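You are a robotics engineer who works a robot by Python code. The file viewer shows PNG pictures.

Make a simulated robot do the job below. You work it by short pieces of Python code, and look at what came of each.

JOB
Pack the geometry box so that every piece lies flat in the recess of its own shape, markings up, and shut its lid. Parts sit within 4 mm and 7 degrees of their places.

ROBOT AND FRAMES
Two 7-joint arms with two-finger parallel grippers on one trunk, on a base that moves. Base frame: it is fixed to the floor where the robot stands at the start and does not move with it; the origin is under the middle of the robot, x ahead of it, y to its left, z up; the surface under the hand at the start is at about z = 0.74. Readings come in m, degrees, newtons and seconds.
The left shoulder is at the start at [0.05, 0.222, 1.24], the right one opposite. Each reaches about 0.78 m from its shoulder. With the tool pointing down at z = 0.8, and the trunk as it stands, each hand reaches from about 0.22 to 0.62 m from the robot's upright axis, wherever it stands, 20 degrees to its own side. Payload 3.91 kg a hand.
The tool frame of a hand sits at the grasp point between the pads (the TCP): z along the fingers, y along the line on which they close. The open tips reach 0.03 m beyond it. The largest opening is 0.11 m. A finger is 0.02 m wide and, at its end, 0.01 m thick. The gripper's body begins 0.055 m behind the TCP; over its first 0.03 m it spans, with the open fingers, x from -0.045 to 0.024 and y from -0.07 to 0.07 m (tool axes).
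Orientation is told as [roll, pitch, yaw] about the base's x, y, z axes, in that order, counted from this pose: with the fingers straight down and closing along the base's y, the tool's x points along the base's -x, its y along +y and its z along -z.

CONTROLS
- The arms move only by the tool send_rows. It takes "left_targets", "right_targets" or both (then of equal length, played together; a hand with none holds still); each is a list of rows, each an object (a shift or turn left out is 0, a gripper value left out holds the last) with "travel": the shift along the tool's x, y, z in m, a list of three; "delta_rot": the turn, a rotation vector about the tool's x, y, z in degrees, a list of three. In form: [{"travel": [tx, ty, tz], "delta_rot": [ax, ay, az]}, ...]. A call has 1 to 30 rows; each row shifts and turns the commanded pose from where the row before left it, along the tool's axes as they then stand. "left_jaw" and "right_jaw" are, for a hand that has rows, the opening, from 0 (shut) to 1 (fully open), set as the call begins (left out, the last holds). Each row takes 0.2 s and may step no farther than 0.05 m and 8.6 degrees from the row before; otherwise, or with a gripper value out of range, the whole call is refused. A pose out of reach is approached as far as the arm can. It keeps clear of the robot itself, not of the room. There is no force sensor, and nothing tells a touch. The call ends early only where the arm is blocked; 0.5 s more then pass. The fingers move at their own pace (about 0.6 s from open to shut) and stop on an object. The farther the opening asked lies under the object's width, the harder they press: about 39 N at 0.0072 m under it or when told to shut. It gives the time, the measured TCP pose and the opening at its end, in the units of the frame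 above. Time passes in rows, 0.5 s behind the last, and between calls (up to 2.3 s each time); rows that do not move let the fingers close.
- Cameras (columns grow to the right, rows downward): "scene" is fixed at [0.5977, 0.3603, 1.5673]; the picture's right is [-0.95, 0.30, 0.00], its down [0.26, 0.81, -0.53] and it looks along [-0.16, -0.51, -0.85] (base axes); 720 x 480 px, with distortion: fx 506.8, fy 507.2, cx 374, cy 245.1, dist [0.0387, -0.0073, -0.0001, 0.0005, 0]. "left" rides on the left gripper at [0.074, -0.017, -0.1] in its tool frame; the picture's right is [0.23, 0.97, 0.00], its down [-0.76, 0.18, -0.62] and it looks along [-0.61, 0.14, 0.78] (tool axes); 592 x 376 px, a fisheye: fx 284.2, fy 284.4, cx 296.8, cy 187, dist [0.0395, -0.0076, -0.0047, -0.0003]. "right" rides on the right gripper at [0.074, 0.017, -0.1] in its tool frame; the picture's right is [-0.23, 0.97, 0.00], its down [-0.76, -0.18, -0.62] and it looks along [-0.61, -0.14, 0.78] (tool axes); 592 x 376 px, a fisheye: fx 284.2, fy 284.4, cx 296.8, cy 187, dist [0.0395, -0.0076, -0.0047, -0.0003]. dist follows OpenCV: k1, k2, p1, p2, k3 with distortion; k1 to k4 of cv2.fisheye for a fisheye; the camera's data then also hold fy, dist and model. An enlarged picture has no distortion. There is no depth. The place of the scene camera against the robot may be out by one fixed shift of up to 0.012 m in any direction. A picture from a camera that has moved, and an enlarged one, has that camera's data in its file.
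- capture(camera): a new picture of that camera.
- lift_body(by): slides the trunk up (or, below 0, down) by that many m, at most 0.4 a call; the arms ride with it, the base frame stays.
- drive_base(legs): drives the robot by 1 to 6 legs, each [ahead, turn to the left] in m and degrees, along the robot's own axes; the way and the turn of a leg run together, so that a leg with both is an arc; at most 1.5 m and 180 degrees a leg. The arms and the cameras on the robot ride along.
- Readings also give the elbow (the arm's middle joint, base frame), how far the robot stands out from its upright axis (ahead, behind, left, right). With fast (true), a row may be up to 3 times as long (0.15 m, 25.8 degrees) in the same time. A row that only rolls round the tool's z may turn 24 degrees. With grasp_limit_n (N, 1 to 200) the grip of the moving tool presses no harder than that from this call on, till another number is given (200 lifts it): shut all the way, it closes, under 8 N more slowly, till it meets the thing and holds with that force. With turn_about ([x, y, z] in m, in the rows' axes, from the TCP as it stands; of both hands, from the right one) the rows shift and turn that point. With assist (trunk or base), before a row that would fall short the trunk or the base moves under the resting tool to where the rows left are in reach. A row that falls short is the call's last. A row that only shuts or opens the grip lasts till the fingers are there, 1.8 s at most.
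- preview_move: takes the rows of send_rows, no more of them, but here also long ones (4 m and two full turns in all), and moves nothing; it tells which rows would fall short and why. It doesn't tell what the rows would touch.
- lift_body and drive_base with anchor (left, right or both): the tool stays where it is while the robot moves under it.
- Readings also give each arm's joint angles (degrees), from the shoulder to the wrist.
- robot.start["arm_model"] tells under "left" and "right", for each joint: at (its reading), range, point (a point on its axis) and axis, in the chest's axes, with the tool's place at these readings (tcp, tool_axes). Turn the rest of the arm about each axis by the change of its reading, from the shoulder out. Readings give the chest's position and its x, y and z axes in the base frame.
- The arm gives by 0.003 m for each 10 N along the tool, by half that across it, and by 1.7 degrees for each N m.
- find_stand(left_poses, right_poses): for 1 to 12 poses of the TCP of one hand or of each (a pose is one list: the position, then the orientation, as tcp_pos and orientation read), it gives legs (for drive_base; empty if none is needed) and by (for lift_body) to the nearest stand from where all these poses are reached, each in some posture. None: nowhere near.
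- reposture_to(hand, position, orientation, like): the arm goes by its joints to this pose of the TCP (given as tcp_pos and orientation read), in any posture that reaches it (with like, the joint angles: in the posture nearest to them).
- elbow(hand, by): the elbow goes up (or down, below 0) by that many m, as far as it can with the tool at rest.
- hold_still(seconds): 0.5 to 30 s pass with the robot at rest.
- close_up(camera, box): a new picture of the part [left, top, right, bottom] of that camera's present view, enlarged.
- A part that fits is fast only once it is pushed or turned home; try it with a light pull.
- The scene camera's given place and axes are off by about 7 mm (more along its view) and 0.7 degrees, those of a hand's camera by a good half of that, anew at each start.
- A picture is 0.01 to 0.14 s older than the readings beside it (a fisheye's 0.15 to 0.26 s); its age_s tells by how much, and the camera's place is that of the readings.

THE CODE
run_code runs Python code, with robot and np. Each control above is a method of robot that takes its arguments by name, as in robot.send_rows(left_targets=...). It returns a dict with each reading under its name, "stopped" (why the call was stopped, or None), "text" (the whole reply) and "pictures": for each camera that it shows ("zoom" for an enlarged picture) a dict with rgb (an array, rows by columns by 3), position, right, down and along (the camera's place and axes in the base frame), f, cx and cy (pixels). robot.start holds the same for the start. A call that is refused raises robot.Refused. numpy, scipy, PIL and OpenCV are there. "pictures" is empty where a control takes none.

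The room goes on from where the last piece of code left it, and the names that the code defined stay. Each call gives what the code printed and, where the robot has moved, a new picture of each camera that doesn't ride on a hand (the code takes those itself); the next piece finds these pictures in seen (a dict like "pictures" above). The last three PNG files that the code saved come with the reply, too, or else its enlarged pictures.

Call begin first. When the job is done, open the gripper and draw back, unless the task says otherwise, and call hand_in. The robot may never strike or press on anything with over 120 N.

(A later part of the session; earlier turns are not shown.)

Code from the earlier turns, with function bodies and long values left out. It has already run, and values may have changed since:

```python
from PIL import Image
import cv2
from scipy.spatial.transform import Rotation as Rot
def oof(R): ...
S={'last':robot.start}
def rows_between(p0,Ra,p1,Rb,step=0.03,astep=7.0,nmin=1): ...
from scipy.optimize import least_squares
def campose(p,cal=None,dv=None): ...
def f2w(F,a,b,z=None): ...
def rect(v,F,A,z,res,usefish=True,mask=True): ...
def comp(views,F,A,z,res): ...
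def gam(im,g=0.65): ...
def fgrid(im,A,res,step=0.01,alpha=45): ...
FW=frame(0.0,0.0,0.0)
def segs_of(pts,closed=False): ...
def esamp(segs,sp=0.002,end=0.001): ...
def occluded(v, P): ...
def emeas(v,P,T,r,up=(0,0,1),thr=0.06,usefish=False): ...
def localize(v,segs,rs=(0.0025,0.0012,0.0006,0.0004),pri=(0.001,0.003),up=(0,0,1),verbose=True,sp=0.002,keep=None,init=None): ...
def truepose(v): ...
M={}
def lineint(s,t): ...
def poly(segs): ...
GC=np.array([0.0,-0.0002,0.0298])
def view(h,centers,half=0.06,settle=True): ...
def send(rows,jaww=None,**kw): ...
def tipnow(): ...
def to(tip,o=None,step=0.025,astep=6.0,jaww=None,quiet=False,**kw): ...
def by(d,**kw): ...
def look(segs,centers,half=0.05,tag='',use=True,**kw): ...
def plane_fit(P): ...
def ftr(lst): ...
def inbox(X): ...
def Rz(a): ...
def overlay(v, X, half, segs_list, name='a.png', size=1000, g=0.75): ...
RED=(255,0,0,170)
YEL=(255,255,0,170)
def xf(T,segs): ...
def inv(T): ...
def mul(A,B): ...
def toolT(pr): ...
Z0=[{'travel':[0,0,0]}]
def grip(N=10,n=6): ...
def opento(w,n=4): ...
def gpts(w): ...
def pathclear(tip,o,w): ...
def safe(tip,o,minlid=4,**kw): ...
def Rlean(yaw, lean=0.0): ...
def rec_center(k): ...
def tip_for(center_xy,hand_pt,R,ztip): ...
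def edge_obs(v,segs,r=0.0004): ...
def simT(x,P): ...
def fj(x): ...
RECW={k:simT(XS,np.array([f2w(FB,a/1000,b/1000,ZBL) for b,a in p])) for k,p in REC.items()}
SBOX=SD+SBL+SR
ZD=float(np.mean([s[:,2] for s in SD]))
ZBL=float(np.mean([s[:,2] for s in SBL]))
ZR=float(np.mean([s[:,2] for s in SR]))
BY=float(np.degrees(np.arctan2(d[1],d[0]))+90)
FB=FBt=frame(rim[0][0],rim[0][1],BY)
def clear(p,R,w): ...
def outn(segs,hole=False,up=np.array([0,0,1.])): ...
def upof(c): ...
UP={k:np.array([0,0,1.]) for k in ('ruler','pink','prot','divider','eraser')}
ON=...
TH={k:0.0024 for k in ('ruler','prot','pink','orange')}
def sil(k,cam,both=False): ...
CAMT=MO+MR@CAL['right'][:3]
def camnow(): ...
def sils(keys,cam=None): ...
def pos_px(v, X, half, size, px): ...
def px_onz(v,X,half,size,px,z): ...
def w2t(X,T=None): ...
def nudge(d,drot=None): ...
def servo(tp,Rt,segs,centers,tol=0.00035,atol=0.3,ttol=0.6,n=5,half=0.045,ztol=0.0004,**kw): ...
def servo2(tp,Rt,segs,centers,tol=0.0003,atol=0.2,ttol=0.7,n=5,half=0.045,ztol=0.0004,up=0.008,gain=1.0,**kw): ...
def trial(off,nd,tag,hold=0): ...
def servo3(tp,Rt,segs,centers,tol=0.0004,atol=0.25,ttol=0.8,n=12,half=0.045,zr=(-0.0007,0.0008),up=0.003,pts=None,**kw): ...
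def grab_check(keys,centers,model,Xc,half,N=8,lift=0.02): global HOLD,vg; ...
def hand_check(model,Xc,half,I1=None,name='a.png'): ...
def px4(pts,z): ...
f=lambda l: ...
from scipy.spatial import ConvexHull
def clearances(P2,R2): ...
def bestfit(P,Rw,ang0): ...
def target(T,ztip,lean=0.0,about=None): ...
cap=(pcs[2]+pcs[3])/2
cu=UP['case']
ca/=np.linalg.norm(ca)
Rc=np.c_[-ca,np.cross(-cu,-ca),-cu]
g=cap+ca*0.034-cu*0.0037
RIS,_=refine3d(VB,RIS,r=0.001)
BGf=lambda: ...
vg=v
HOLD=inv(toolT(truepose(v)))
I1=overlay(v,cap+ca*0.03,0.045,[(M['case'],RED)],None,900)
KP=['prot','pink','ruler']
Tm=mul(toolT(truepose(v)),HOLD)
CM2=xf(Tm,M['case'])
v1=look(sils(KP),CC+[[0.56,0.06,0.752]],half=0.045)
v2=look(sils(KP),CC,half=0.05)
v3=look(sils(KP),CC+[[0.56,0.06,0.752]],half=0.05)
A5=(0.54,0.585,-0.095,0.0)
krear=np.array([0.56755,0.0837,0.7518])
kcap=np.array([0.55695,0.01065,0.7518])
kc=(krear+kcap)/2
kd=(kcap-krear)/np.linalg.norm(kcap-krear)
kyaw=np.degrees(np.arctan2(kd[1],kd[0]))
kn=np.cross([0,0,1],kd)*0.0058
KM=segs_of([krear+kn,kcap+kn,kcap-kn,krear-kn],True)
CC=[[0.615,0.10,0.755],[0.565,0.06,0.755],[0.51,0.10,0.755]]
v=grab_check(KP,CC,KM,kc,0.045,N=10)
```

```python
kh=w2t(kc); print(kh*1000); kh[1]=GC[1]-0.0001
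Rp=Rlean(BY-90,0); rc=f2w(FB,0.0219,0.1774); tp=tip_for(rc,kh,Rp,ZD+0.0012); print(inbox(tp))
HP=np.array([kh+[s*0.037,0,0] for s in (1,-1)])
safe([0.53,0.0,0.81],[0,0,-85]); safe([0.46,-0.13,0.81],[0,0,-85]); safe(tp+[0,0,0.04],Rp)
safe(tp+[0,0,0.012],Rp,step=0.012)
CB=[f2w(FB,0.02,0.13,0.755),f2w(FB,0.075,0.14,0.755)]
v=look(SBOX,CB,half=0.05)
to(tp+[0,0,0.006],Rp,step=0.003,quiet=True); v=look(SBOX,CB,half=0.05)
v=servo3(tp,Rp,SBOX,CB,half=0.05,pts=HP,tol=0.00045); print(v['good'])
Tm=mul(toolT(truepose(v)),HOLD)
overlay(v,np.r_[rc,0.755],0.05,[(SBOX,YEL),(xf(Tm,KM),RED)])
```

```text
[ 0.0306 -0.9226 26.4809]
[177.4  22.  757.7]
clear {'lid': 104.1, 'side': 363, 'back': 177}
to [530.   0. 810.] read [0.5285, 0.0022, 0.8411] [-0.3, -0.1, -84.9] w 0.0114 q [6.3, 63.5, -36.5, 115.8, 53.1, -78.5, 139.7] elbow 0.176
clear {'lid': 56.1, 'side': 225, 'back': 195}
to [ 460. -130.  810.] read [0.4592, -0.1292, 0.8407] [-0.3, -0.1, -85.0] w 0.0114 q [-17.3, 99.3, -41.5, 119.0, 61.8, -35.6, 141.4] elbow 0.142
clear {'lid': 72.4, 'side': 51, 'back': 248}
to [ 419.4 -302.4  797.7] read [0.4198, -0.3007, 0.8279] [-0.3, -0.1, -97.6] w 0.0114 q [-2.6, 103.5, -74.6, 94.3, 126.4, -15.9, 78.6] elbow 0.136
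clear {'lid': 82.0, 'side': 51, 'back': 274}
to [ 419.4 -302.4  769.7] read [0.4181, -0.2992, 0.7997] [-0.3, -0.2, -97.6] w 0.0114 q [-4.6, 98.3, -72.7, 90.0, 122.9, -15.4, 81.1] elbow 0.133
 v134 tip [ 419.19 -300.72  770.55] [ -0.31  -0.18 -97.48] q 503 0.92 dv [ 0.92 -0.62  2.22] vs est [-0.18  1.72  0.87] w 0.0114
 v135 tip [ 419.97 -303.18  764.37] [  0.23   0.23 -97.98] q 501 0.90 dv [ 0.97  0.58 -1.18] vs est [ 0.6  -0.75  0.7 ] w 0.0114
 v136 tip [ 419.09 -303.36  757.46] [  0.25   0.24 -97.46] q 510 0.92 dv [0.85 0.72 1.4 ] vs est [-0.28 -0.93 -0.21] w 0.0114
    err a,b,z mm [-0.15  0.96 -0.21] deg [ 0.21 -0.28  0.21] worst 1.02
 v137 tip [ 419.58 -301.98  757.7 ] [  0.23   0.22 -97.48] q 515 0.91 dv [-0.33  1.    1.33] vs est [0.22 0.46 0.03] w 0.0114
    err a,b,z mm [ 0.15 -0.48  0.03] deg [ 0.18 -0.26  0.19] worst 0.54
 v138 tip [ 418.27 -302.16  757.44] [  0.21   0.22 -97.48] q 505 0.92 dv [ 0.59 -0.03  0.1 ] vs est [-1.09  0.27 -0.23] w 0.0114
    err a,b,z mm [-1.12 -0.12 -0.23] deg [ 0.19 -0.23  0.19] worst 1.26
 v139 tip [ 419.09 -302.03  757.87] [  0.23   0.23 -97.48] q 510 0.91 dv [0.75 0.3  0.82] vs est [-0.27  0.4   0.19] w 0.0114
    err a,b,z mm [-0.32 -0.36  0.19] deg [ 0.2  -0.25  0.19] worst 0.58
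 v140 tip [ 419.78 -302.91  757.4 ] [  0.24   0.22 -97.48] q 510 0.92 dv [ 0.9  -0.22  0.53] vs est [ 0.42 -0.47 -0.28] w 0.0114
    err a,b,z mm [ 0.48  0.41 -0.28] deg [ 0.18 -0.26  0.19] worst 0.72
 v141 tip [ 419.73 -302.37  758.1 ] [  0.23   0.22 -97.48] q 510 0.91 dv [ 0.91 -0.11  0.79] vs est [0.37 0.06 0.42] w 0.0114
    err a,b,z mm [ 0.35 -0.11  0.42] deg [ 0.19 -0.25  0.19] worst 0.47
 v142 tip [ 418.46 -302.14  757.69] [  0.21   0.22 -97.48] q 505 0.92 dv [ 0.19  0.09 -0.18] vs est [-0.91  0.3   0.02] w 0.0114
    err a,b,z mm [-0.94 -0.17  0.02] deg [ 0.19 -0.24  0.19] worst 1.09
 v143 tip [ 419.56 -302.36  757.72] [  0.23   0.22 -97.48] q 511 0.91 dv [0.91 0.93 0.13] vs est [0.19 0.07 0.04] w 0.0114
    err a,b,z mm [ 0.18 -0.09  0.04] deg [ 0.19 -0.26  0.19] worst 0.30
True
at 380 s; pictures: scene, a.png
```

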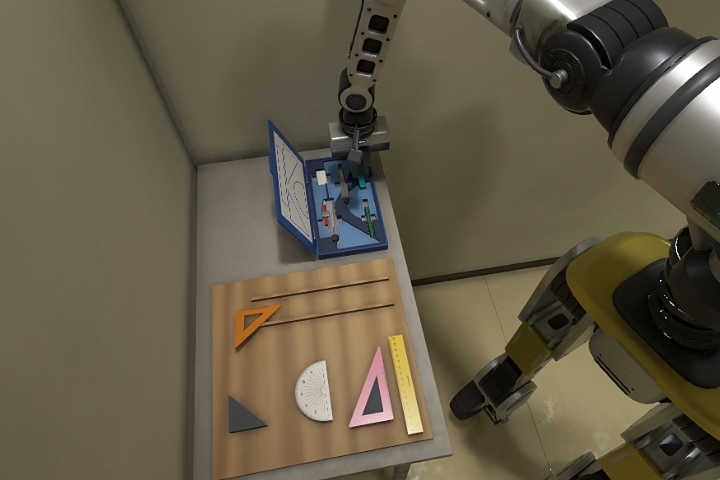

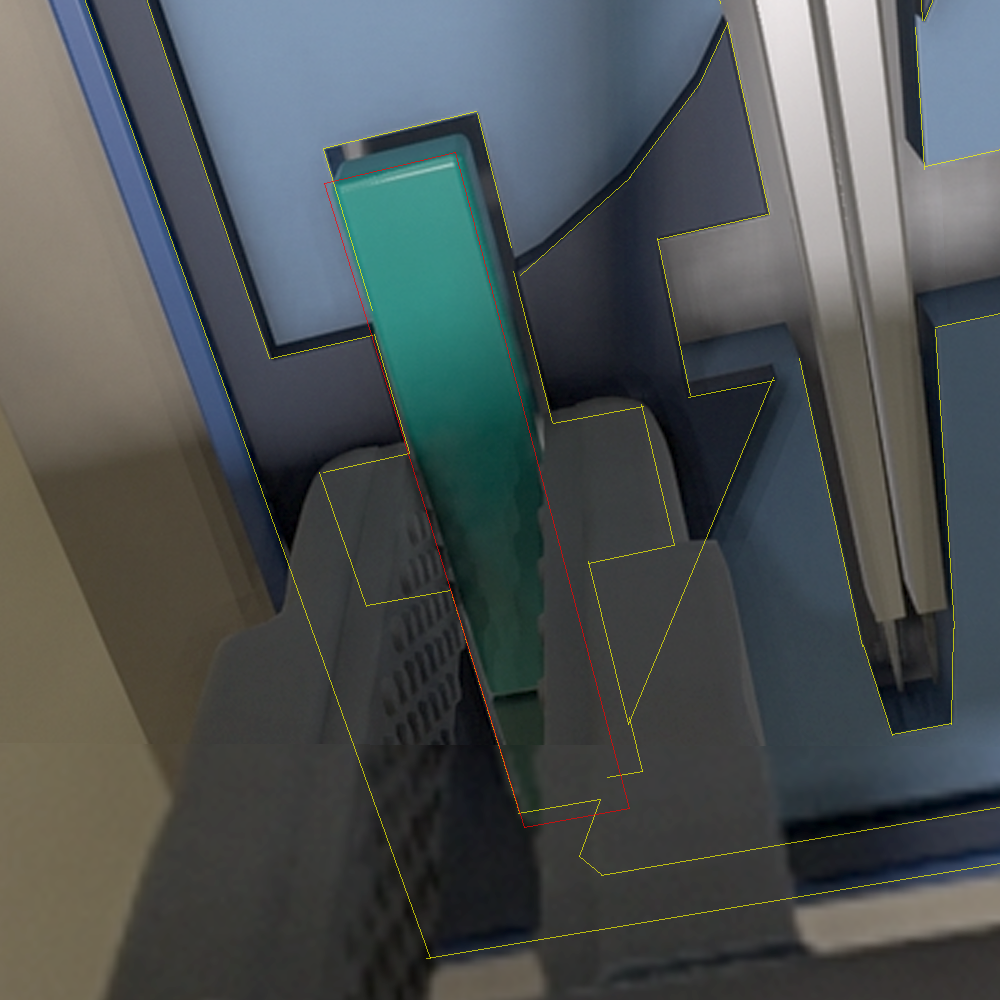

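```python
opento(0.016); by([0,0,0.012],step=0.006); by(np.r_[FB[1]*0.025,0.03],jaww=0.11,grasp_limit_n=60)
CBX=[f2w(FB,0.025,0.175,0.753),f2w(FB,0.08,0.175,0.753),f2w(FB,0.06,0.12,0.753)]
va=look(SBOX,CBX,half=0.05)
overlay(va,f2w(FB,0.055,0.165,0.753),0.07,[])
```

```text
open 0.0164
to [ 419.4 -302.4  769.7] read [0.4181, -0.3022, 0.7997] [0.2, 0.2, -97.5] w 0.0164 q [-3.2, 98.1, -74.4, 89.3, 126.5, -14.9, 77.1] elbow 0.13
to [ 444.2 -305.7  799.7] read [0.4417, -0.3045, 0.8291] [0.2, 0.1, -97.5] w 0.11 q [-2.4, 102.1, -70.9, 90.9, 125.3, -19.7, 79.6] elbow 0.133
 v144 tip [ 443.42 -304.49  798.96] [  0.35   0.28 -97.5 ] q 577 0.84 dv [-0.25  0.61  0.51] vs est [-0.79  1.25 -0.73] w 0.11
at 384 s; pictures: scene, a.png
```

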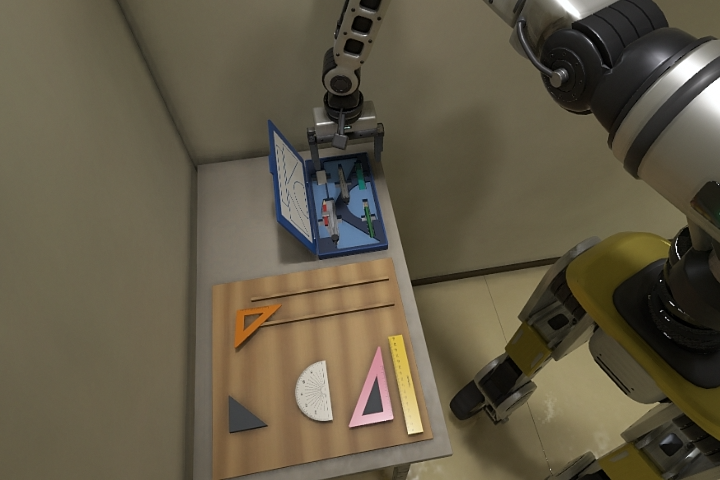

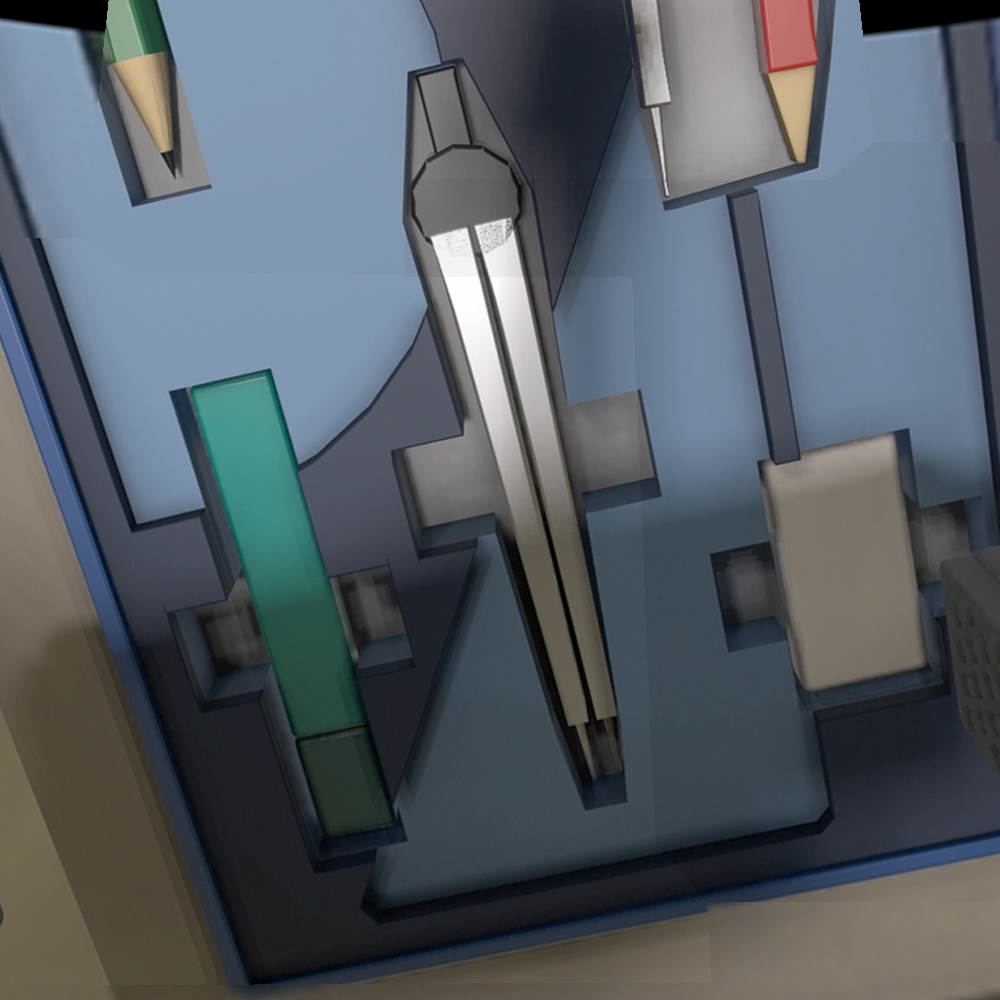

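```python
CBA=[f2w(FB,0.035,0.175,0.753),f2w(FB,0.095,0.175,0.753),f2w(FB,0.095,0.085,0.753),f2w(FB,0.03,0.08,0.753),f2w(FB,0.08,0.035,0.753)]
VT=[va]
for tp_,o in [(f2w(FB,0.055,0.10,0.80),[0,0,-97]),(f2w(FB,0.04,0.115,0.815),[0,0,-7]),(f2w(FB,0.055,0.10,0.81),[0,0,82])]:
    safe(tp_,o,jaww=0.11 if o[2]!=-7 else 0.0); VT.append(look(SBOX,CBA,half=0.05))
A=(-0.005,0.132,-0.005,0.238)
fgrid(gam(comp(VT,FB,A,0.7525,0.00016),0.6),A,0.00016,alpha=20).save('a.png')
def sharpz(views,A,zs):
    out=[]
    for z in zs:
        st=[];oks=[]
        for v in views:
            im,ok=rect(v,FB,A,z,0.0001,False,False)
            P=np.array([f2w(FB,a,b,z) for a in A[:2] for b in A[2:]])
            if ok.all() and not occluded(v,P).any():
                g=np.log(im.astype(np.float32)+8); g=cv2.GaussianBlur(g,(0,0),1.2); m=np.sqrt((cv2.Sobel(g,-1,1,0)**2+cv2.Sobel(g,-1,0,1)**2).sum(-1)); m=np.sqrt(m); st.append((m-m.mean())/m.std())
        out.append(np.mean(np.mean(st,0)**2))
    return round(float(zs[int(np.argmax(out))])*1000,1),len(st),round(float(max(out)),2)
zs=np.arange(0.748,0.759,0.00025)
for n,A in dict(block=(0.096,0.106,0.084,0.102),head=(0.088,0.098,0.036,0.046),divhead=(0.056,0.064,0.115,0.133),caseseam=(0.018,0.027,0.192,0.201),pencil=(0.0205,0.0262,0.094,0.102)).items(): print(n,sharpz(VT,A,zs))
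```

```text
clear {'lid': 26.9, 'side': 51, 'back': 227}
to [ 462.4 -230.1  800. ] read [0.4625, -0.231, 0.8298] [-0.2, -0.2, -97.1] w 0.11 q [-15.3, 103.0, -52.4, 102.8, 91.1, -21.7, 119.2] elbow 0.141
 v145 tip [ 463.15 -231.48  800.4 ] [ -0.    -0.12 -97.  ] q 743 0.84 dv [-0.65  0.8   1.14] vs est [ 0.75 -1.38  0.4 ] w 0.11
clear {'lid': 26.2, 'side': 95, 'back': 226}
to [ 445.5 -243.   815. ] read [0.4442, -0.2417, 0.8447] [0.0, 0.0, -6.8] w 0.0 q [-9.3, 106.6, -61.6, 105.1, 96.7, -18.0, 22.9] elbow 0.142
 v146 tip [ 445.91 -242.16  814.5 ] [ 0.1   0.11 -6.88] q 839 0.92 dv [ 0.25  0.33 -0.36] vs est [ 0.37  0.8  -0.5 ] w 0.0
clear {'lid': 30.9, 'side': 82, 'back': 228}
to [ 462.4 -230.1  810. ] read [0.4622, -0.2303, 0.8388] [0.1, 0.0, 82.2] w 0.1096 q [-5.6, 103.5, -60.3, 104.3, 90.6, -23.4, -60.7] elbow 0.139
 v147 tip [ 462.02 -230.39  809.24] [-0.    0.06 82.09] q 849 0.92 dv [ 0.79  0.22 -0.04] vs est [-0.39 -0.28 -0.76] w 0.1096
block (752.7, 2, 0.8)
head (750.0, 3, 0.78)
divhead (751.5, 3, 0.68)
caseseam (752.2, 2, 0.94)
pencil (751.7, 3, 0.72)
at 394 s; pictures: scene, a.png
```

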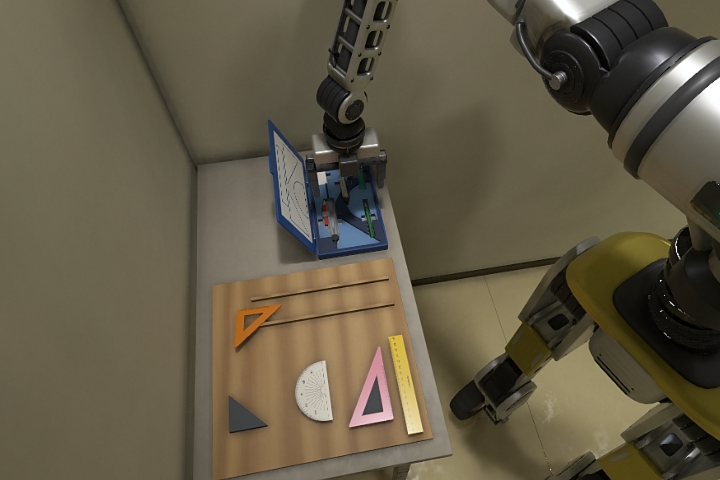

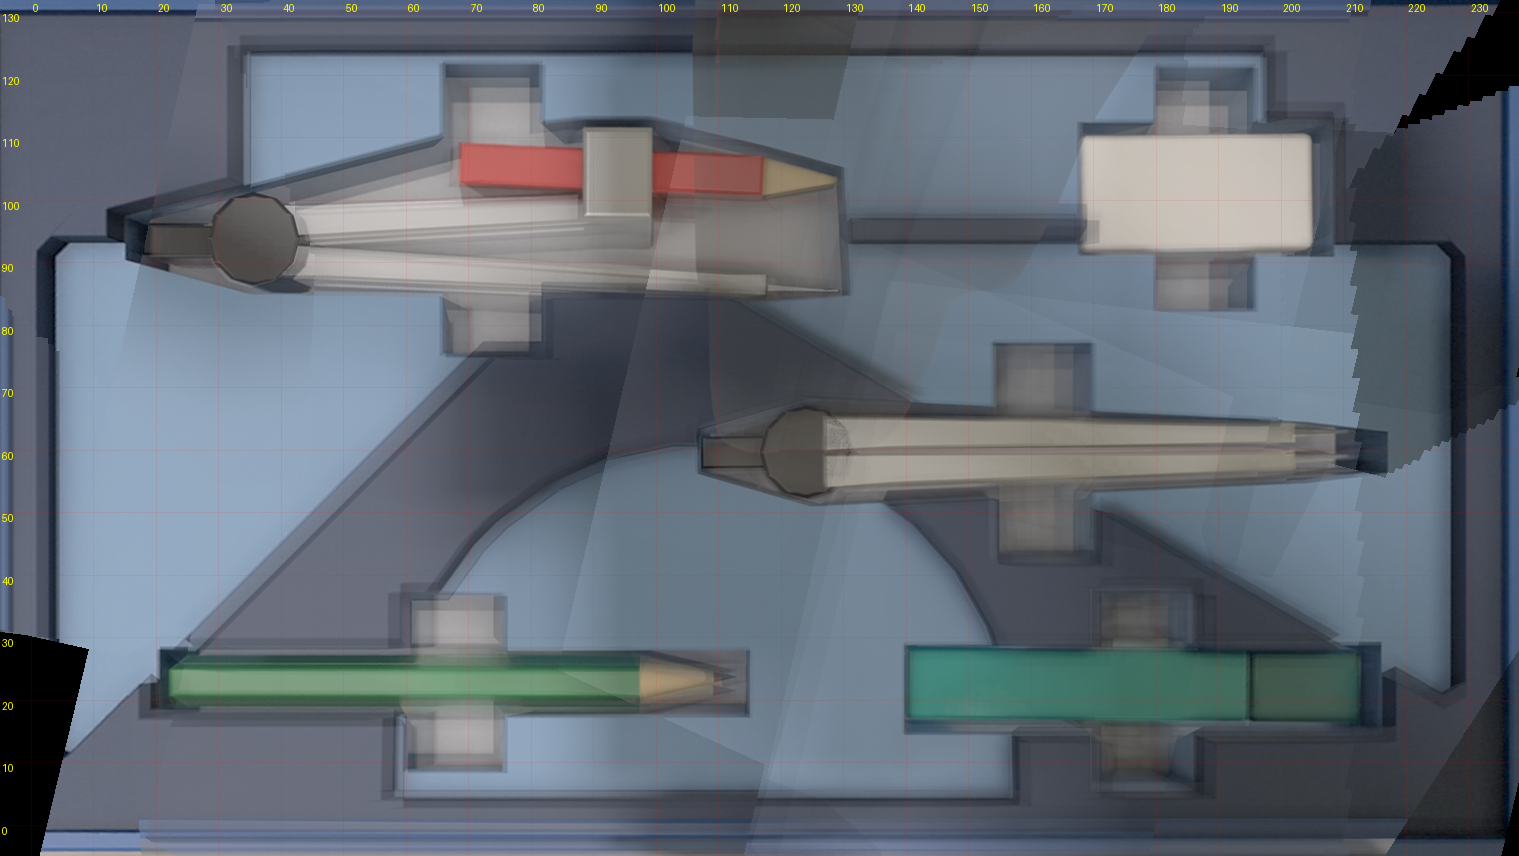

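```python
def bw(pts): return np.array([f2w(FB,a/1000,b/1000,ZBL) for b,a in pts])
RECW['prot']=bw([(58.6,4.5),(156.85,4.5),(156.85,15.5),(154.0,29.0),(147.5,41.1),(140.8,48.5),(132.4,54.3),(123,58.2),(113,60.45),(102.4,60.45),(92.4,58.2),(83,54.3),(74.6,48.3),(67.9,41.1),(61.4,29.0),(58.6,15.5)])
RECW['ruler']=bw([(34.65,123.0),(196.85,123.0),(196.85,96.5),(34.65,96.5)])
# set squares: recess corners from the measured wall lines
def l2(p,q): return np.array([np.r_[p,0],np.r_[q,0]],float)
def x2(l,m): return tuple(lineint(l,m)[:2])
oh=l2((8.8,11.25),(72.6,75.0)); ph=l2((223.4,19.9),(112.1,84.0))
RECW['orange']=bw([(4.65,12.7),(8.7,11.15),(89.0,91.4),(86.0,93.1),(7.2,93.1),(4.65,90.6)])
RECW['pink']=bw([(226.7,21.8),(223.4,19.9),(100,91.0),(101,93.1),(224.5,93.1),(226.7,90.8)])
PP=poly(M['prot']); print('prot',np.linalg.norm(PP[0]-PP[1])*1000,max(np.abs(np.cross(PP[1]-PP[0],PP-PP[0])[:,2]))/np.linalg.norm(PP[0]-PP[1])*1000)
TP=bestfit(PP,RECW['prot'],0); print([inbox(TP[0]@x+TP[1])[:2] for x in PP[[0,1,11]]])
PR=poly(M['ruler']); TR=bestfit(PR,RECW['ruler'],0)
PK=poly(M['pink'][:6]); TK=bestfit(PK,RECW['pink'],180); print([inbox(TK[0]@x+TK[1])[:2] for x in PK])
PO3=poly(M['orange'][:6]); oc=PO3.mean(0); ax=np.cross(UP['orange'],[0,0,1]); LV=Rot.from_rotvec(ax/np.linalg.norm(ax)*np.arccos(UP['orange'][2])).as_matrix(); TL=(LV,oc-LV@oc)
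POf=PO3@TL[0].T+TL[1]; print(POf[:,2]); TO=mul(bestfit(POf,RECW['orange'],92),TL); print([inbox(TO[0]@x+TO[1])[:2] for x in PO3])
e=(PP[1]-PP[0]); e/=np.linalg.norm(e); pyaw=np.degrees(np.arctan2(e[1],e[0])); n=np.cross([0,0,1],e); g=(PP[0]+PP[1])/2+n*0.027; print(g,pyaw)
safe([0.47,-0.10,0.82],[0,0,20],jaww=0.064,grasp_limit_n=60); safe([0.56,0.03,0.82],[0,0,-40]); safe([g[0],g[1],0.785],[0,0,pyaw])
CC=[g+[0,0.025,0],g-[0,0.02,0],[0.53,0.15,0.755]]
v=look(sils(KP),CC,half=0.045)
to([g[0],g[1],0.763],[0,0,pyaw],step=0.008); v=look(sils(KP),CC,half=0.045)
to([g[0],g[1],0.7528],[0,0,pyaw],step=0.004); v=look(sils(KP),CC,half=0.045)
overlay(v,g,0.06,[(M['prot'],RED)])
```

```text
prot 96.06807445078114 54.20723861763536
turn -0.04775718758569081 edge clearances [0.71 1.1  1.07 0.84 1.4  1.05 1.03 1.03 1.46 1.07 1.04 1.08 1.41 1.38 1.05 0.83]
[array([59.7,  5.2]), array([155.7,   5.2]), array([107.8,  59.4])]
turn -0.08199139907818598 edge clearances [1.29 1.18 1.18 1.29]
turn 179.91501809576312 edge clearances [1.41 1.37 1.06 4.99 1.12 1.21]
[array([225.3,  22.6]), array([223. ,  21.4]), array([105.3,  89.2]), array([106.,  92.]), array([224. ,  91.9]), array([225.3,  90.5])]
[0.7532 0.7532 0.7532 0.7532 0.7532 0.7532]
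turn 91.62683795292787 edge clearances [0.83 0.97 0.92 1.54 0.88 1.34]
[array([ 6.2, 13.7]), array([ 6. , 90.7]), array([ 7.6, 92.2]), array([85. , 91.9]), array([85.8, 89.4]), array([ 8.6, 12.2])]
[0.6232 0.106  0.7556] -97.62423216378562
clear {'lid': 31.1, 'side': 83, 'back': 228}
to [ 470. -100.  820.] read [0.47, -0.1, 0.849] [0.1, -0.1, 19.9] w 0.0639 q [1.9, 94.3, -53.3, 122.1, 60.7, -45.5, 37.1] elbow 0.132
clear {'lid': 65.5, 'side': 249, 'back': 168}
to [560.  30. 820.] read [0.561, 0.0304, 0.8507] [-0.1, 0.0, -40.0] w 0.0639 q [18.8, 58.4, -43.8, 111.2, 54.2, -83.0, 95.6] elbow 0.2
clear {'lid': 110.2, 'side': 379, 'back': 125}
to [623.2 106.  785. ] read [0.624, 0.1042, 0.8147] [-0.3, -0.2, -97.7] w 0.0639 q [24.8, 33.9, -38.6, 89.7, 41.2, -90.8, 143.6] elbow 0.305
 v148 tip [623.93 104.44 785.31] [ -0.26  -0.16 -97.58] q 400 0.99 dv [ 0.11  1.28 -0.46] vs est [ 0.72 -1.53  0.31] w 0.0639
to [623.2 106.  763. ] read [0.6231, 0.1081, 0.7932] [0.2, 0.2, -97.7] w 0.0639 q [23.7, 32.5, -39.3, 86.4, 39.5, -86.8, 142.5] elbow 0.309
 v149 tip [623.72 106.97 762.41] [  0.26   0.25 -97.53] q 420 1.00 dv [-0.2  -0.4  -1.15] vs est [ 0.51  1.01 -0.59] w 0.0639
to [623.2 106.  752.8] read [0.6221, 0.1077, 0.7812] [0.0, -0.3, -97.6] w 0.0639 q [23.4, 31.8, -39.8, 84.8, 38.7, -85.8, 142.2] elbow 0.311
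 v150 tip [622.35 106.77 752.77] [  0.2   -0.21 -97.53] q 417 0.97 dv [-0.39 -0.81  0.07] vs est [-0.85  0.81 -0.03] w 0.0639
at 405 s; pictures: scene, a.png
```

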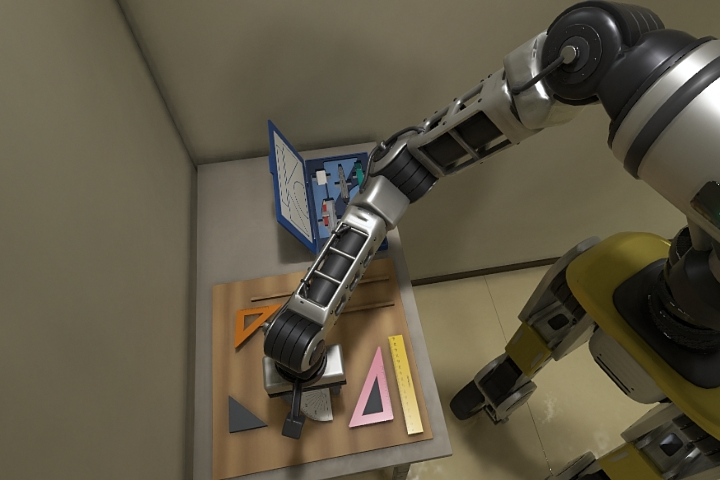

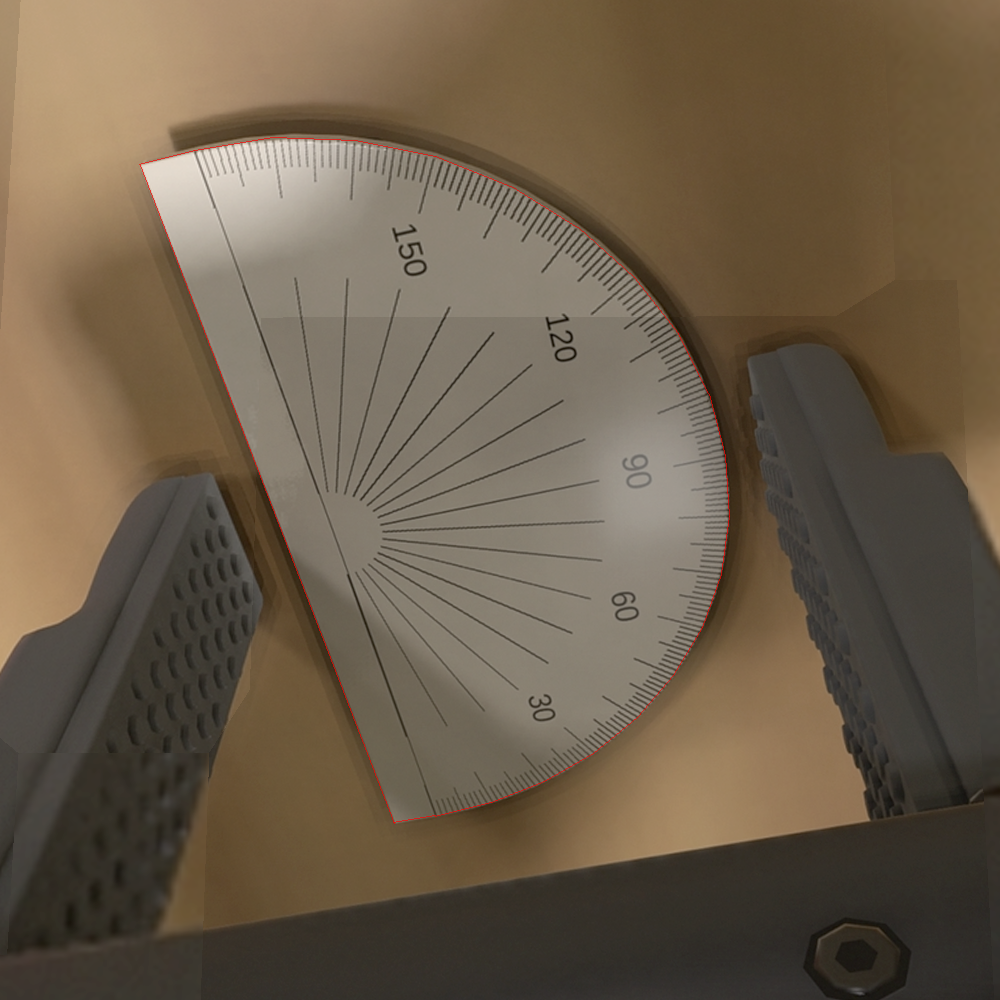

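```python
def inhand(k,v,pri=(0.001,0.006),update=True,rs=(0.0012,0.0006,0.0004)):
    global HOLD
    w=dict(v); w['dv']=np.zeros(6); Tm=mul(toolT(truepose(w)),HOLD); Hi=inv(HOLD)
    segs=xf(Tm,sil(k,Hi[0]@CAMT+Hi[1])); localize(w,segs,rs=rs,pri=pri,up=Tm[0]@UP[k],verbose=False,sp=0.0015)
    Hn=mul(inv(toolT(truepose(w))),Tm); P=np.array([s[0] for s in M[k]]); d=(P@Hn[0].T+Hn[1])-(P@HOLD[0].T+HOLD[1])
    print('in hand: q %d %.2f'%w['q'],'shift mean',np.round(d.mean(0)*1000,2),'max',np.round(np.abs(d).max(0)*1000,2),'turn',np.round(np.degrees(Rot.from_matrix(Hn[0]@HOLD[0].T).as_rotvec()),2),'normal',np.round(Hn[0]@UP[k],3))
    if update: HOLD=Hn
    return Hn
def grab_flat(k,bg,centers,Xc,half,N=10,lift=(0,0,0.015)):
    global HOLD,vg
    HOLD=inv(toolT(S['est'])); grip(N)
    v=view('right',centers,half=0.045); inhand(k,v,pri=(0.001,0.003),rs=(0.002,0.001,0.0005,0.0004)); v['dv']=np.zeros(6)
    Tm=mul(toolT(truepose(v)),HOLD); I1=overlay(v,Tm[0]@Xc+Tm[1],half,[(xf(Tm,M[k]),RED)],None,900)
    by(lift,step=0.004)
    Tm=mul(toolT(S['est']),HOLD); v=view('right',[Tm[0]@np.array(c)+Tm[1] for c in centers],half=0.045); inhand(k,v); v['dv']=np.zeros(6); print('w',v['w'])
    Tm=mul(toolT(truepose(v)),HOLD); I2=overlay(v,Tm[0]@Xc+Tm[1],half,[(xf(Tm,M[k]),RED)],None,900)
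    Image.fromarray(np.hstack([I1,I2])).save('a.png'); return v
v=grab_flat('prot',None,CC[:2],g,0.06)
```

```text
grip 0.0533
in hand: q 102 0.99 shift mean [ 0.77 -0.94  0.3 ] max [0.78 0.98 0.44] turn [-0.09 -0.11 -0.04] normal [-0.002  0.002 -1.   ]
to [622.4 106.8 767.8] read [0.622, 0.1083, 0.7989] [-0.1, -0.1, -97.8] w 0.0533 q [23.7, 32.6, -38.8, 87.3, 39.7, -88.4, 142.8] elbow 0.311
in hand: q 102 0.95 shift mean [-0.   -0.07  0.23] max [0.06 0.16 0.45] turn [-0.04 -0.25 -0.1 ] normal [ 0.003  0.001 -1.   ]
w 0.0533
at 409 s; pictures: scene, a.png
```

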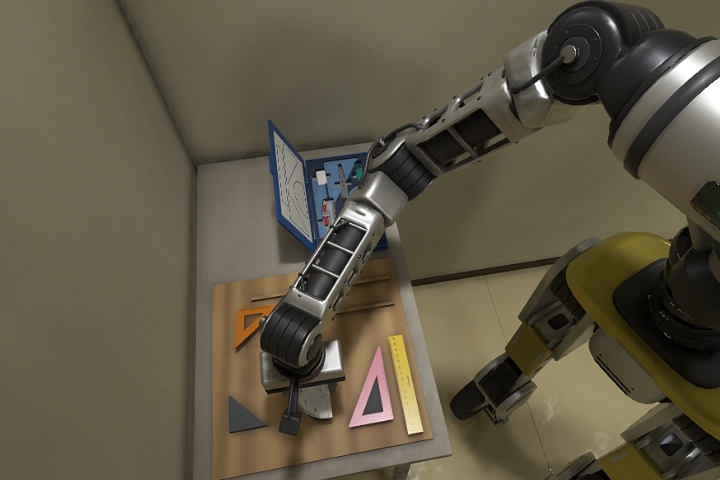

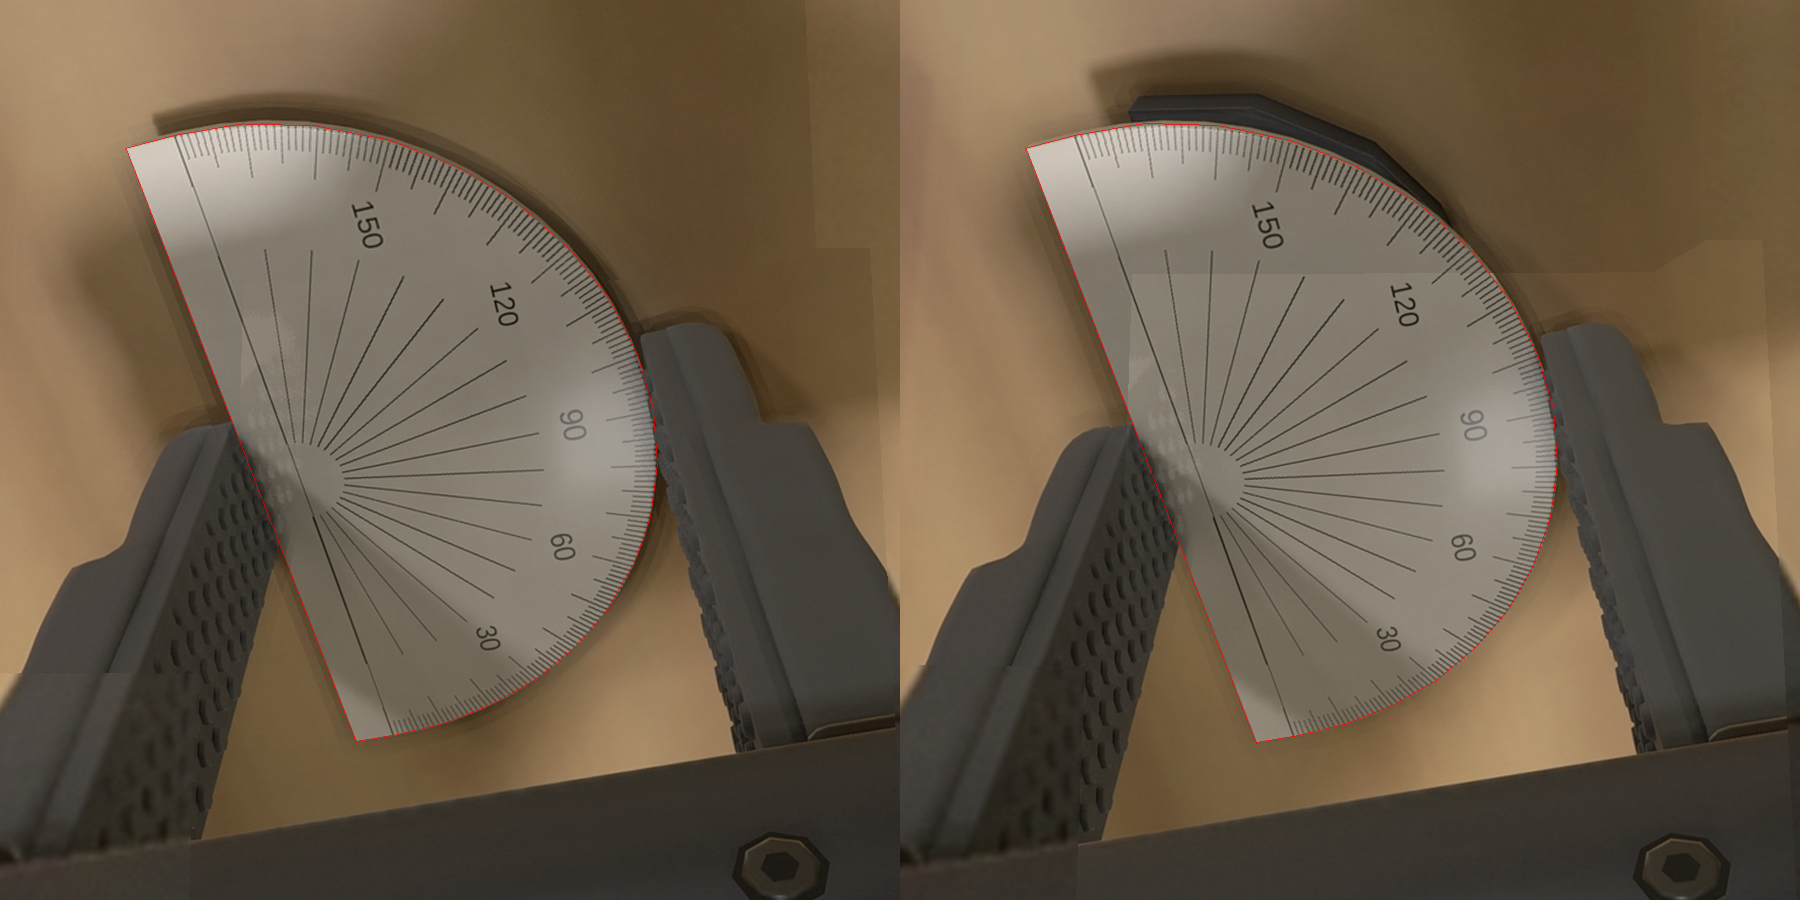

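```python
def keep_fn(k):
    Tm=mul(toolT(S['est']),HOLD); Ti=inv(Tm); c=Ti[0]@camnow()+Ti[1]
    P0=np.array([s[0] for s in M[k]]); u=UP[k]; e1=np.cross(u,[0,1,0]); e1/=np.linalg.norm(e1); e2=np.cross(u,e1); H=ConvexHull(np.c_[P0@e1,P0@e2]).equations
    def keep(P):
        Q=P@Ti[0].T+Ti[1]; t=((P0[0]-c)@u)/((Q-c)@u); X=c+(Q-c)*t[:,None]; X2=np.c_[X@e1,X@e2]
        return (X2@H[:,:2].T+H[:,2]).max(1)>0.0028
    return keep
def servo4(k,T,ztip,segs,centers,lean=0.0,tol=0.00045,n=14,half=0.05,zr=(-0.0008,0.0008),up=0.003):
    for i in range(n):
        tp,Rt=target(T,ztip,lean); t,R=tipnow(); ea=np.degrees(Rot.from_matrix(Rt@R.T).as_rotvec())
        ea[:2]*=np.abs(ea[:2])>0.7; ea[2]*=abs(ea[2])>0.14
        if i: ea*=0.6
        Rg=Rot.from_rotvec(np.radians(ea)).as_matrix()@R; p0,_=S['est']; p1=tp-Rg@GC; U=np.array([0,0,up])
        send(rows_between(p0,R,p1+U,Rg,0.004,2)+rows_between(p1+U,Rg,p1,Rg,0.002)+Z0*2); send(Z0*3)
        v=look(segs,centers,half=half,use=False,keep=keep_fn(k))
        if v['q'][0]<40 or v['q'][1]<0.5: print('poor fit'); break
        pv,Rv=truepose(v); t=pv+Rv@GC; kk=max(0.35,1/(i+1.2)); S['est']=(tp+(t-tp)*kk-Rv@GC,Rv)
        inhand(k,v)
        P=np.array([s[0] for s in M[k]]); Tm=mul(toolT((pv,Rv)),HOLD); d=(P@Tm[0].T+Tm[1])-(P@T[0].T+T[1]); dab=np.c_[d[:,:2]@FB[1],d[:,:2]@FB[2]]
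        w=np.linalg.norm(dab,axis=1).max(); zb=(P@Tm[0].T+Tm[1])[:,2]-TH[k]
        print('    err a,b',np.round(dab.mean(0)*1000,2),'worst %.2f'%(w*1000),'tip z err %.2f'%((t[2]-ztip)*1000),'yaw err %.2f'%np.degrees(Rot.from_matrix(Tm[0]@T[0].T).as_rotvec()[2]),'bottom',np.round([zb.min()*1000,zb.max()*1000],1))
        if w<tol and zr[0]<t[2]-ztip<zr[1]: v['good']=True; v['Tm']=Tm; return v
    v['good']=False; v['Tm']=Tm; return v
TP=(TP[0],TP[1]+np.r_[FB[1],0]*0.00015)
zt=ZR+0.0011; tp,Rp=target(TP,zt); print(inbox(tp),oof(Rp))
safe([0.60,0.08,0.81],[0,0,-90]); safe([0.52,-0.02,0.81],[0,0,-85]); safe([0.46,-0.13,0.81],[0,0,-88]); safe(tp+[0,0,0.035],Rp)
safe(tp+[0,0,0.010],Rp,step=0.012)
CB=[f2w(FB,0.035,0.085,0.757),f2w(FB,0.035,0.135,0.757),f2w(FB,0.06,0.04,0.755)]
v=look(SBOX,CB,half=0.05,keep=keep_fn('prot'))
v=servo4('prot',TP,zt,SBOX,CB); print(v['good'])
overlay(v,tp,0.065,[(SBOX,YEL),(xf(v['Tm'],M['prot']),RED)])
```

```text
[107.8  32.4 759.7] [  0.0709   0.1521 -97.7139]
clear {'lid': 178.2, 'side': 454, 'back': 126}
to [600.  80. 810.] read [0.5987, 0.0804, 0.8399] [-0.4, 0.1, -90.3] w 0.0533 q [21.1, 41.5, -37.1, 100.5, 45.7, -92.5, 139.6] elbow 0.269
clear {'lid': 85.8, 'side': 342, 'back': 139}
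to [520. -20. 810.] read [0.5204, -0.0202, 0.8412] [-0.1, 0.3, -85.2] w 0.0533 q [-3.4, 66.4, -27.8, 117.2, 54.0, -75.8, 137.1] elbow 0.157
clear {'lid': 55.9, 'side': 227, 'back': 203}
to [ 460. -130.  810.] read [0.4588, -0.1318, 0.8415] [-0.6, 0.1, -88.2] w 0.0533 q [-27.3, 102.3, -33.8, 118.8, 62.7, -32.3, 146.2] elbow 0.15
clear {'lid': 70.7, 'side': 120, 'back': 249}
to [ 439.  -234.8  794.7] read [0.4371, -0.2331, 0.826] [-0.3, 0.2, -97.8] w 0.0533 q [-33.8, 108.3, -45.4, 104.8, 95.4, -9.3, 120.2] elbow 0.164
clear {'lid': 65.0, 'side': 120, 'back': 263}
to [ 439.  -234.8  769.7] read [0.4375, -0.2344, 0.8015] [-0.4, 0.3, -97.9] w 0.0533 q [-36.2, 102.0, -40.4, 100.5, 89.0, -12.8, 123.2] elbow 0.149
 v153 tip [ 437.28 -235.09  771.27] [ -0.27   0.18 -97.87] q 196 0.87 dv [-0.17  0.77 -0.15] vs est [-1.72 -0.31  1.58] w 0.0533
 v154 tip [ 438.47 -233.66  759.87] [ -0.28   0.33 -97.82] q 214 0.92 dv [0.58 0.72 1.33] vs est [-0.52  1.12  0.18] w 0.0533
in hand: q 102 1.00 shift mean [ 0.13  0.04 -0.3 ] max [0.17 0.09 0.36] turn [-0.11  0.06  0.06] normal [ 0.002 -0.001 -1.   ]
    err a,b [-0.62 -1.16] worst 1.47 tip z err 0.18 yaw err -0.17 bottom [760.3 760.8]
 v155 tip [ 440.02 -235.22  759.03] [ -0.23   0.33 -97.84] q 211 0.95 dv [ 1.1  -0.07  1.3 ] vs est [ 1.09 -0.31 -0.66] w 0.0533
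in hand: q 101 0.99 shift mean [-0.    0.02 -0.09] max [0.   0.02 0.12] turn [-0.09 -0.   -0.01] normal [ 0.002 -0.002 -1.   ]
    err a,b [1.14 0.19] worst 1.30 tip z err -0.66 yaw err -0.18 bottom [759.6 760. ]
 v156 tip [ 440.05 -235.35  759.61] [ -0.26   0.34 -97.84] q 215 0.93 dv [ 1.51 -0.26  0.8 ] vs est [ 1.14 -0.44 -0.08] w 0.0533
in hand: q 101 1.00 shift mean [-0.01 -0.01  0.04] max [0.01 0.01 0.1 ] turn [-0.04  0.03  0.  ] normal [ 0.001 -0.003 -1.   ]
    err a,b [1.18 0.32] worst 1.37 tip z err -0.08 yaw err -0.19 bottom [760.1 760.6]
 v157 tip [ 439.16 -235.25  759.8 ] [ -0.31   0.3  -97.29] q 211 0.91 dv [0.25 0.91 1.21] vs est [ 0.24 -0.35  0.11] w 0.0533
in hand: q 101 1.00 shift mean [ 0.   -0.02  0.04] max [0.02 0.04 0.05] turn [0.04 0.   0.02] normal [ 0.001 -0.002 -1.   ]
    err a,b [0.27 0.29] worst 0.73 tip z err 0.11 yaw err 0.34 bottom [760.2 760.7]
 v158 tip [ 438.73 -235.7   760.14] [ -0.25   0.27 -97.8 ] q 204 0.92 dv [ 0.3   0.71 -1.  ] vs est [-0.21 -0.79  0.45] w 0.0533
in hand: q 101 1.00 shift mean [ 0.02  0.03 -0.08] max [0.02 0.04 0.09] turn [-0.02  0.01 -0.02] normal [ 0.001 -0.003 -1.   ]
    err a,b [-0.07  0.81] worst 0.88 tip z err 0.45 yaw err -0.15 bottom [760.7 761.1]
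 v159 tip [ 438.74 -235.35  759.63] [ -0.24   0.26 -97.8 ] q 206 0.91 dv [ 0.29  0.68 -1.01] vs est [-0.17 -0.42 -0.06] w 0.0533
in hand: q 102 0.99 shift mean [ 0.  0. -0.] max [0.   0.   0.01] turn [-0.    0.01 -0.  ] normal [ 0.001 -0.003 -1.   ]
    err a,b [-0.11  0.46] worst 0.54 tip z err -0.06 yaw err -0.15 bottom [760.2 760.6]
 v160 tip [ 438.88 -234.99  759.92] [ -0.27   0.29 -97.32] q 214 0.93 dv [ 0.18 -0.61  1.06] vs est [-0.03 -0.06  0.22] w 0.0533
in hand: q 102 0.99 shift mean [-0.02 -0.02  0.09] max [0.02 0.02 0.1 ] turn [0.03 0.   0.  ] normal [ 0.001 -0.002 -1.   ]
    err a,b [-0.04  0.07] worst 0.41 tip z err 0.22 yaw err 0.33 bottom [760.4 760.8]
True
at 434 s; pictures: scene, a.png
```

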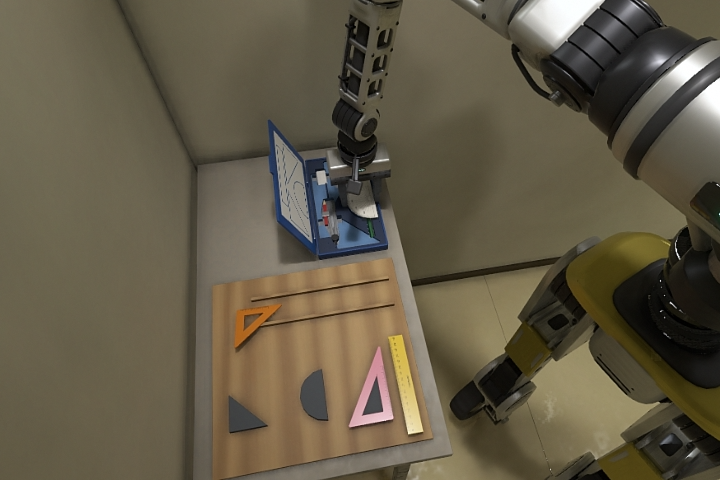

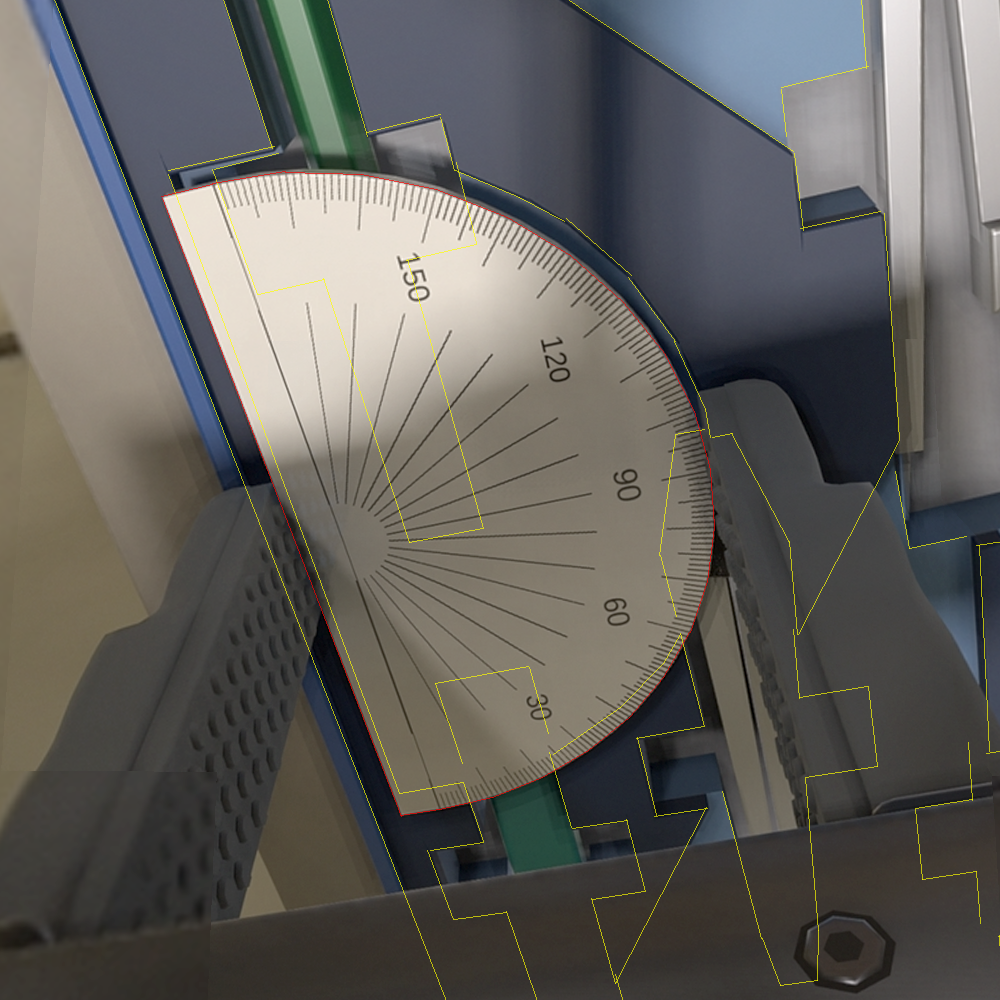

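```python
def fit_placed(k,T,views):
    # pose of a placed piece from located views; prints its corners' heights and offsets
    P0=np.array([s[0] for s in M[k]]); T0=(T[0],T[1]+np.array([0,0,ZBL+TH[k]-(P0@T[0].T+T[1])[:,2].mean()])); c0=(P0@T0[0].T+T0[1]).mean(0); x=np.zeros(6)
    def Tx(x): R=Rot.from_rotvec(x[3:]).as_matrix(); return mul((R,c0+x[:3]-R@c0),T0)
    for r in (0.0012,0.0008,0.0005,0.0004):
        ob=[]; Tc=Tx(x); Ti=inv(Tc)
        for v in views:
            c,_=campose(v['fish'],None,v['dv']); cm=Ti[0]@c+Ti[1]
            segs=[s for s,n in zip(M[k],ON[k]) if (cm-s.mean(0))@n<0.01]
            P,Tn,I,U=esamp(segs,0.0015); Pw=P@Tc[0].T+Tc[1]; s,ok,N,g=emeas(v,Pw,Tn@Tc[0].T,r)
            ob.append((P[ok],Tn[ok],np.tile(c,(ok.sum(),1)),(Pw+s[:,None]*N-c)[ok]))
        P,Tn,O,D=[np.concatenate([o[i] for o in ob]) for i in range(4)]
        def f(x):
            Tc=Tx(x); n=np.cross(D,Tn@Tc[0].T); n/=np.linalg.norm(n,axis=1,keepdims=True); return np.r_[np.sum(n*(P@Tc[0].T+Tc[1]-O),1)/(r/4),x/np.array([0.002]*3+[0.03]*3)]
        so=least_squares(f,x,loss='cauchy',x_scale=1e-3); x=so.x
    Tc=Tx(x); Q=P0@Tc[0].T+Tc[1]; e=np.abs(so.fun[:-6])*r/4
    print(k,'n',len(e),'inl %.2f'%(e<0.00015).mean(),'shift a,b',np.round([x[:2]@FB[1]*1000,x[:2]@FB[2]*1000],2),'turn',np.round(np.degrees(x[3:]),2),'underside above floor',np.round((np.array([Q[:,2].min(),Q[:,2].max()])-TH[k]-ZBL)*1000,2))
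    return Tc
opento(0.060); by([0,0,0.012],step=0.006); by(np.r_[FB[1]*0.008,0.025],jaww=0.11,grasp_limit_n=60)
va=look(SBOX,CB,half=0.05)
I1=overlay(va,f2w(FB,0.032,0.108,0.755),0.065,[],None,900)
safe(f2w(FB,0.03,0.108,0.81),[0,0,-7]); vb=look(SBOX,CB,half=0.05)
I2=overlay(vb,f2w(FB,0.032,0.108,0.755),0.065,[],None,900)
Image.fromarray(np.hstack([I1,I2])).save('a.png')
TPF=fit_placed('prot',TP,[va,vb])
```

```text
open 0.0604
to [ 438.9 -235.   771.8] read [0.4393, -0.2337, 0.8014] [-0.3, 0.1, -97.2] w 0.0604 q [-35.7, 101.9, -40.5, 100.5, 88.9, -13.2, 122.8] elbow 0.15
to [ 446.8 -236.   796.8] read [0.4492, -0.2357, 0.8257] [-0.3, 0.1, -97.2] w 0.1097 q [-31.8, 107.1, -44.4, 103.3, 98.5, -12.4, 116.1] elbow 0.156
 v161 tip [ 447.9  -235.15  795.74] [ -0.02   0.3  -97.36] q 459 0.81 dv [ 0.42  0.01 -0.19] vs est [ 1.08  0.87 -1.03] w 0.1097
clear {'lid': 38.3, 'side': 100, 'back': 241}
to [ 436.6 -234.7  810. ] read [0.4361, -0.2336, 0.8414] [-0.1, 0.0, -6.9] w 0.1097 q [-21.8, 108.9, -54.4, 107.4, 92.1, -12.1, 30.8] elbow 0.155
 v162 tip [ 436.52 -234.06  810.96] [-0.18 -0.12 -7.  ] q 614 0.76 dv [0.06 0.36 0.79] vs est [-0.05  0.64  0.96] w 0.1097
prot n 175 inl 0.98 shift a,b [-0.04 -0.4 ] turn [-0.21 -0.54  0.41] underside above floor [-0.89 -0.23]
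at 442 s; pictures: scene, a.png
```

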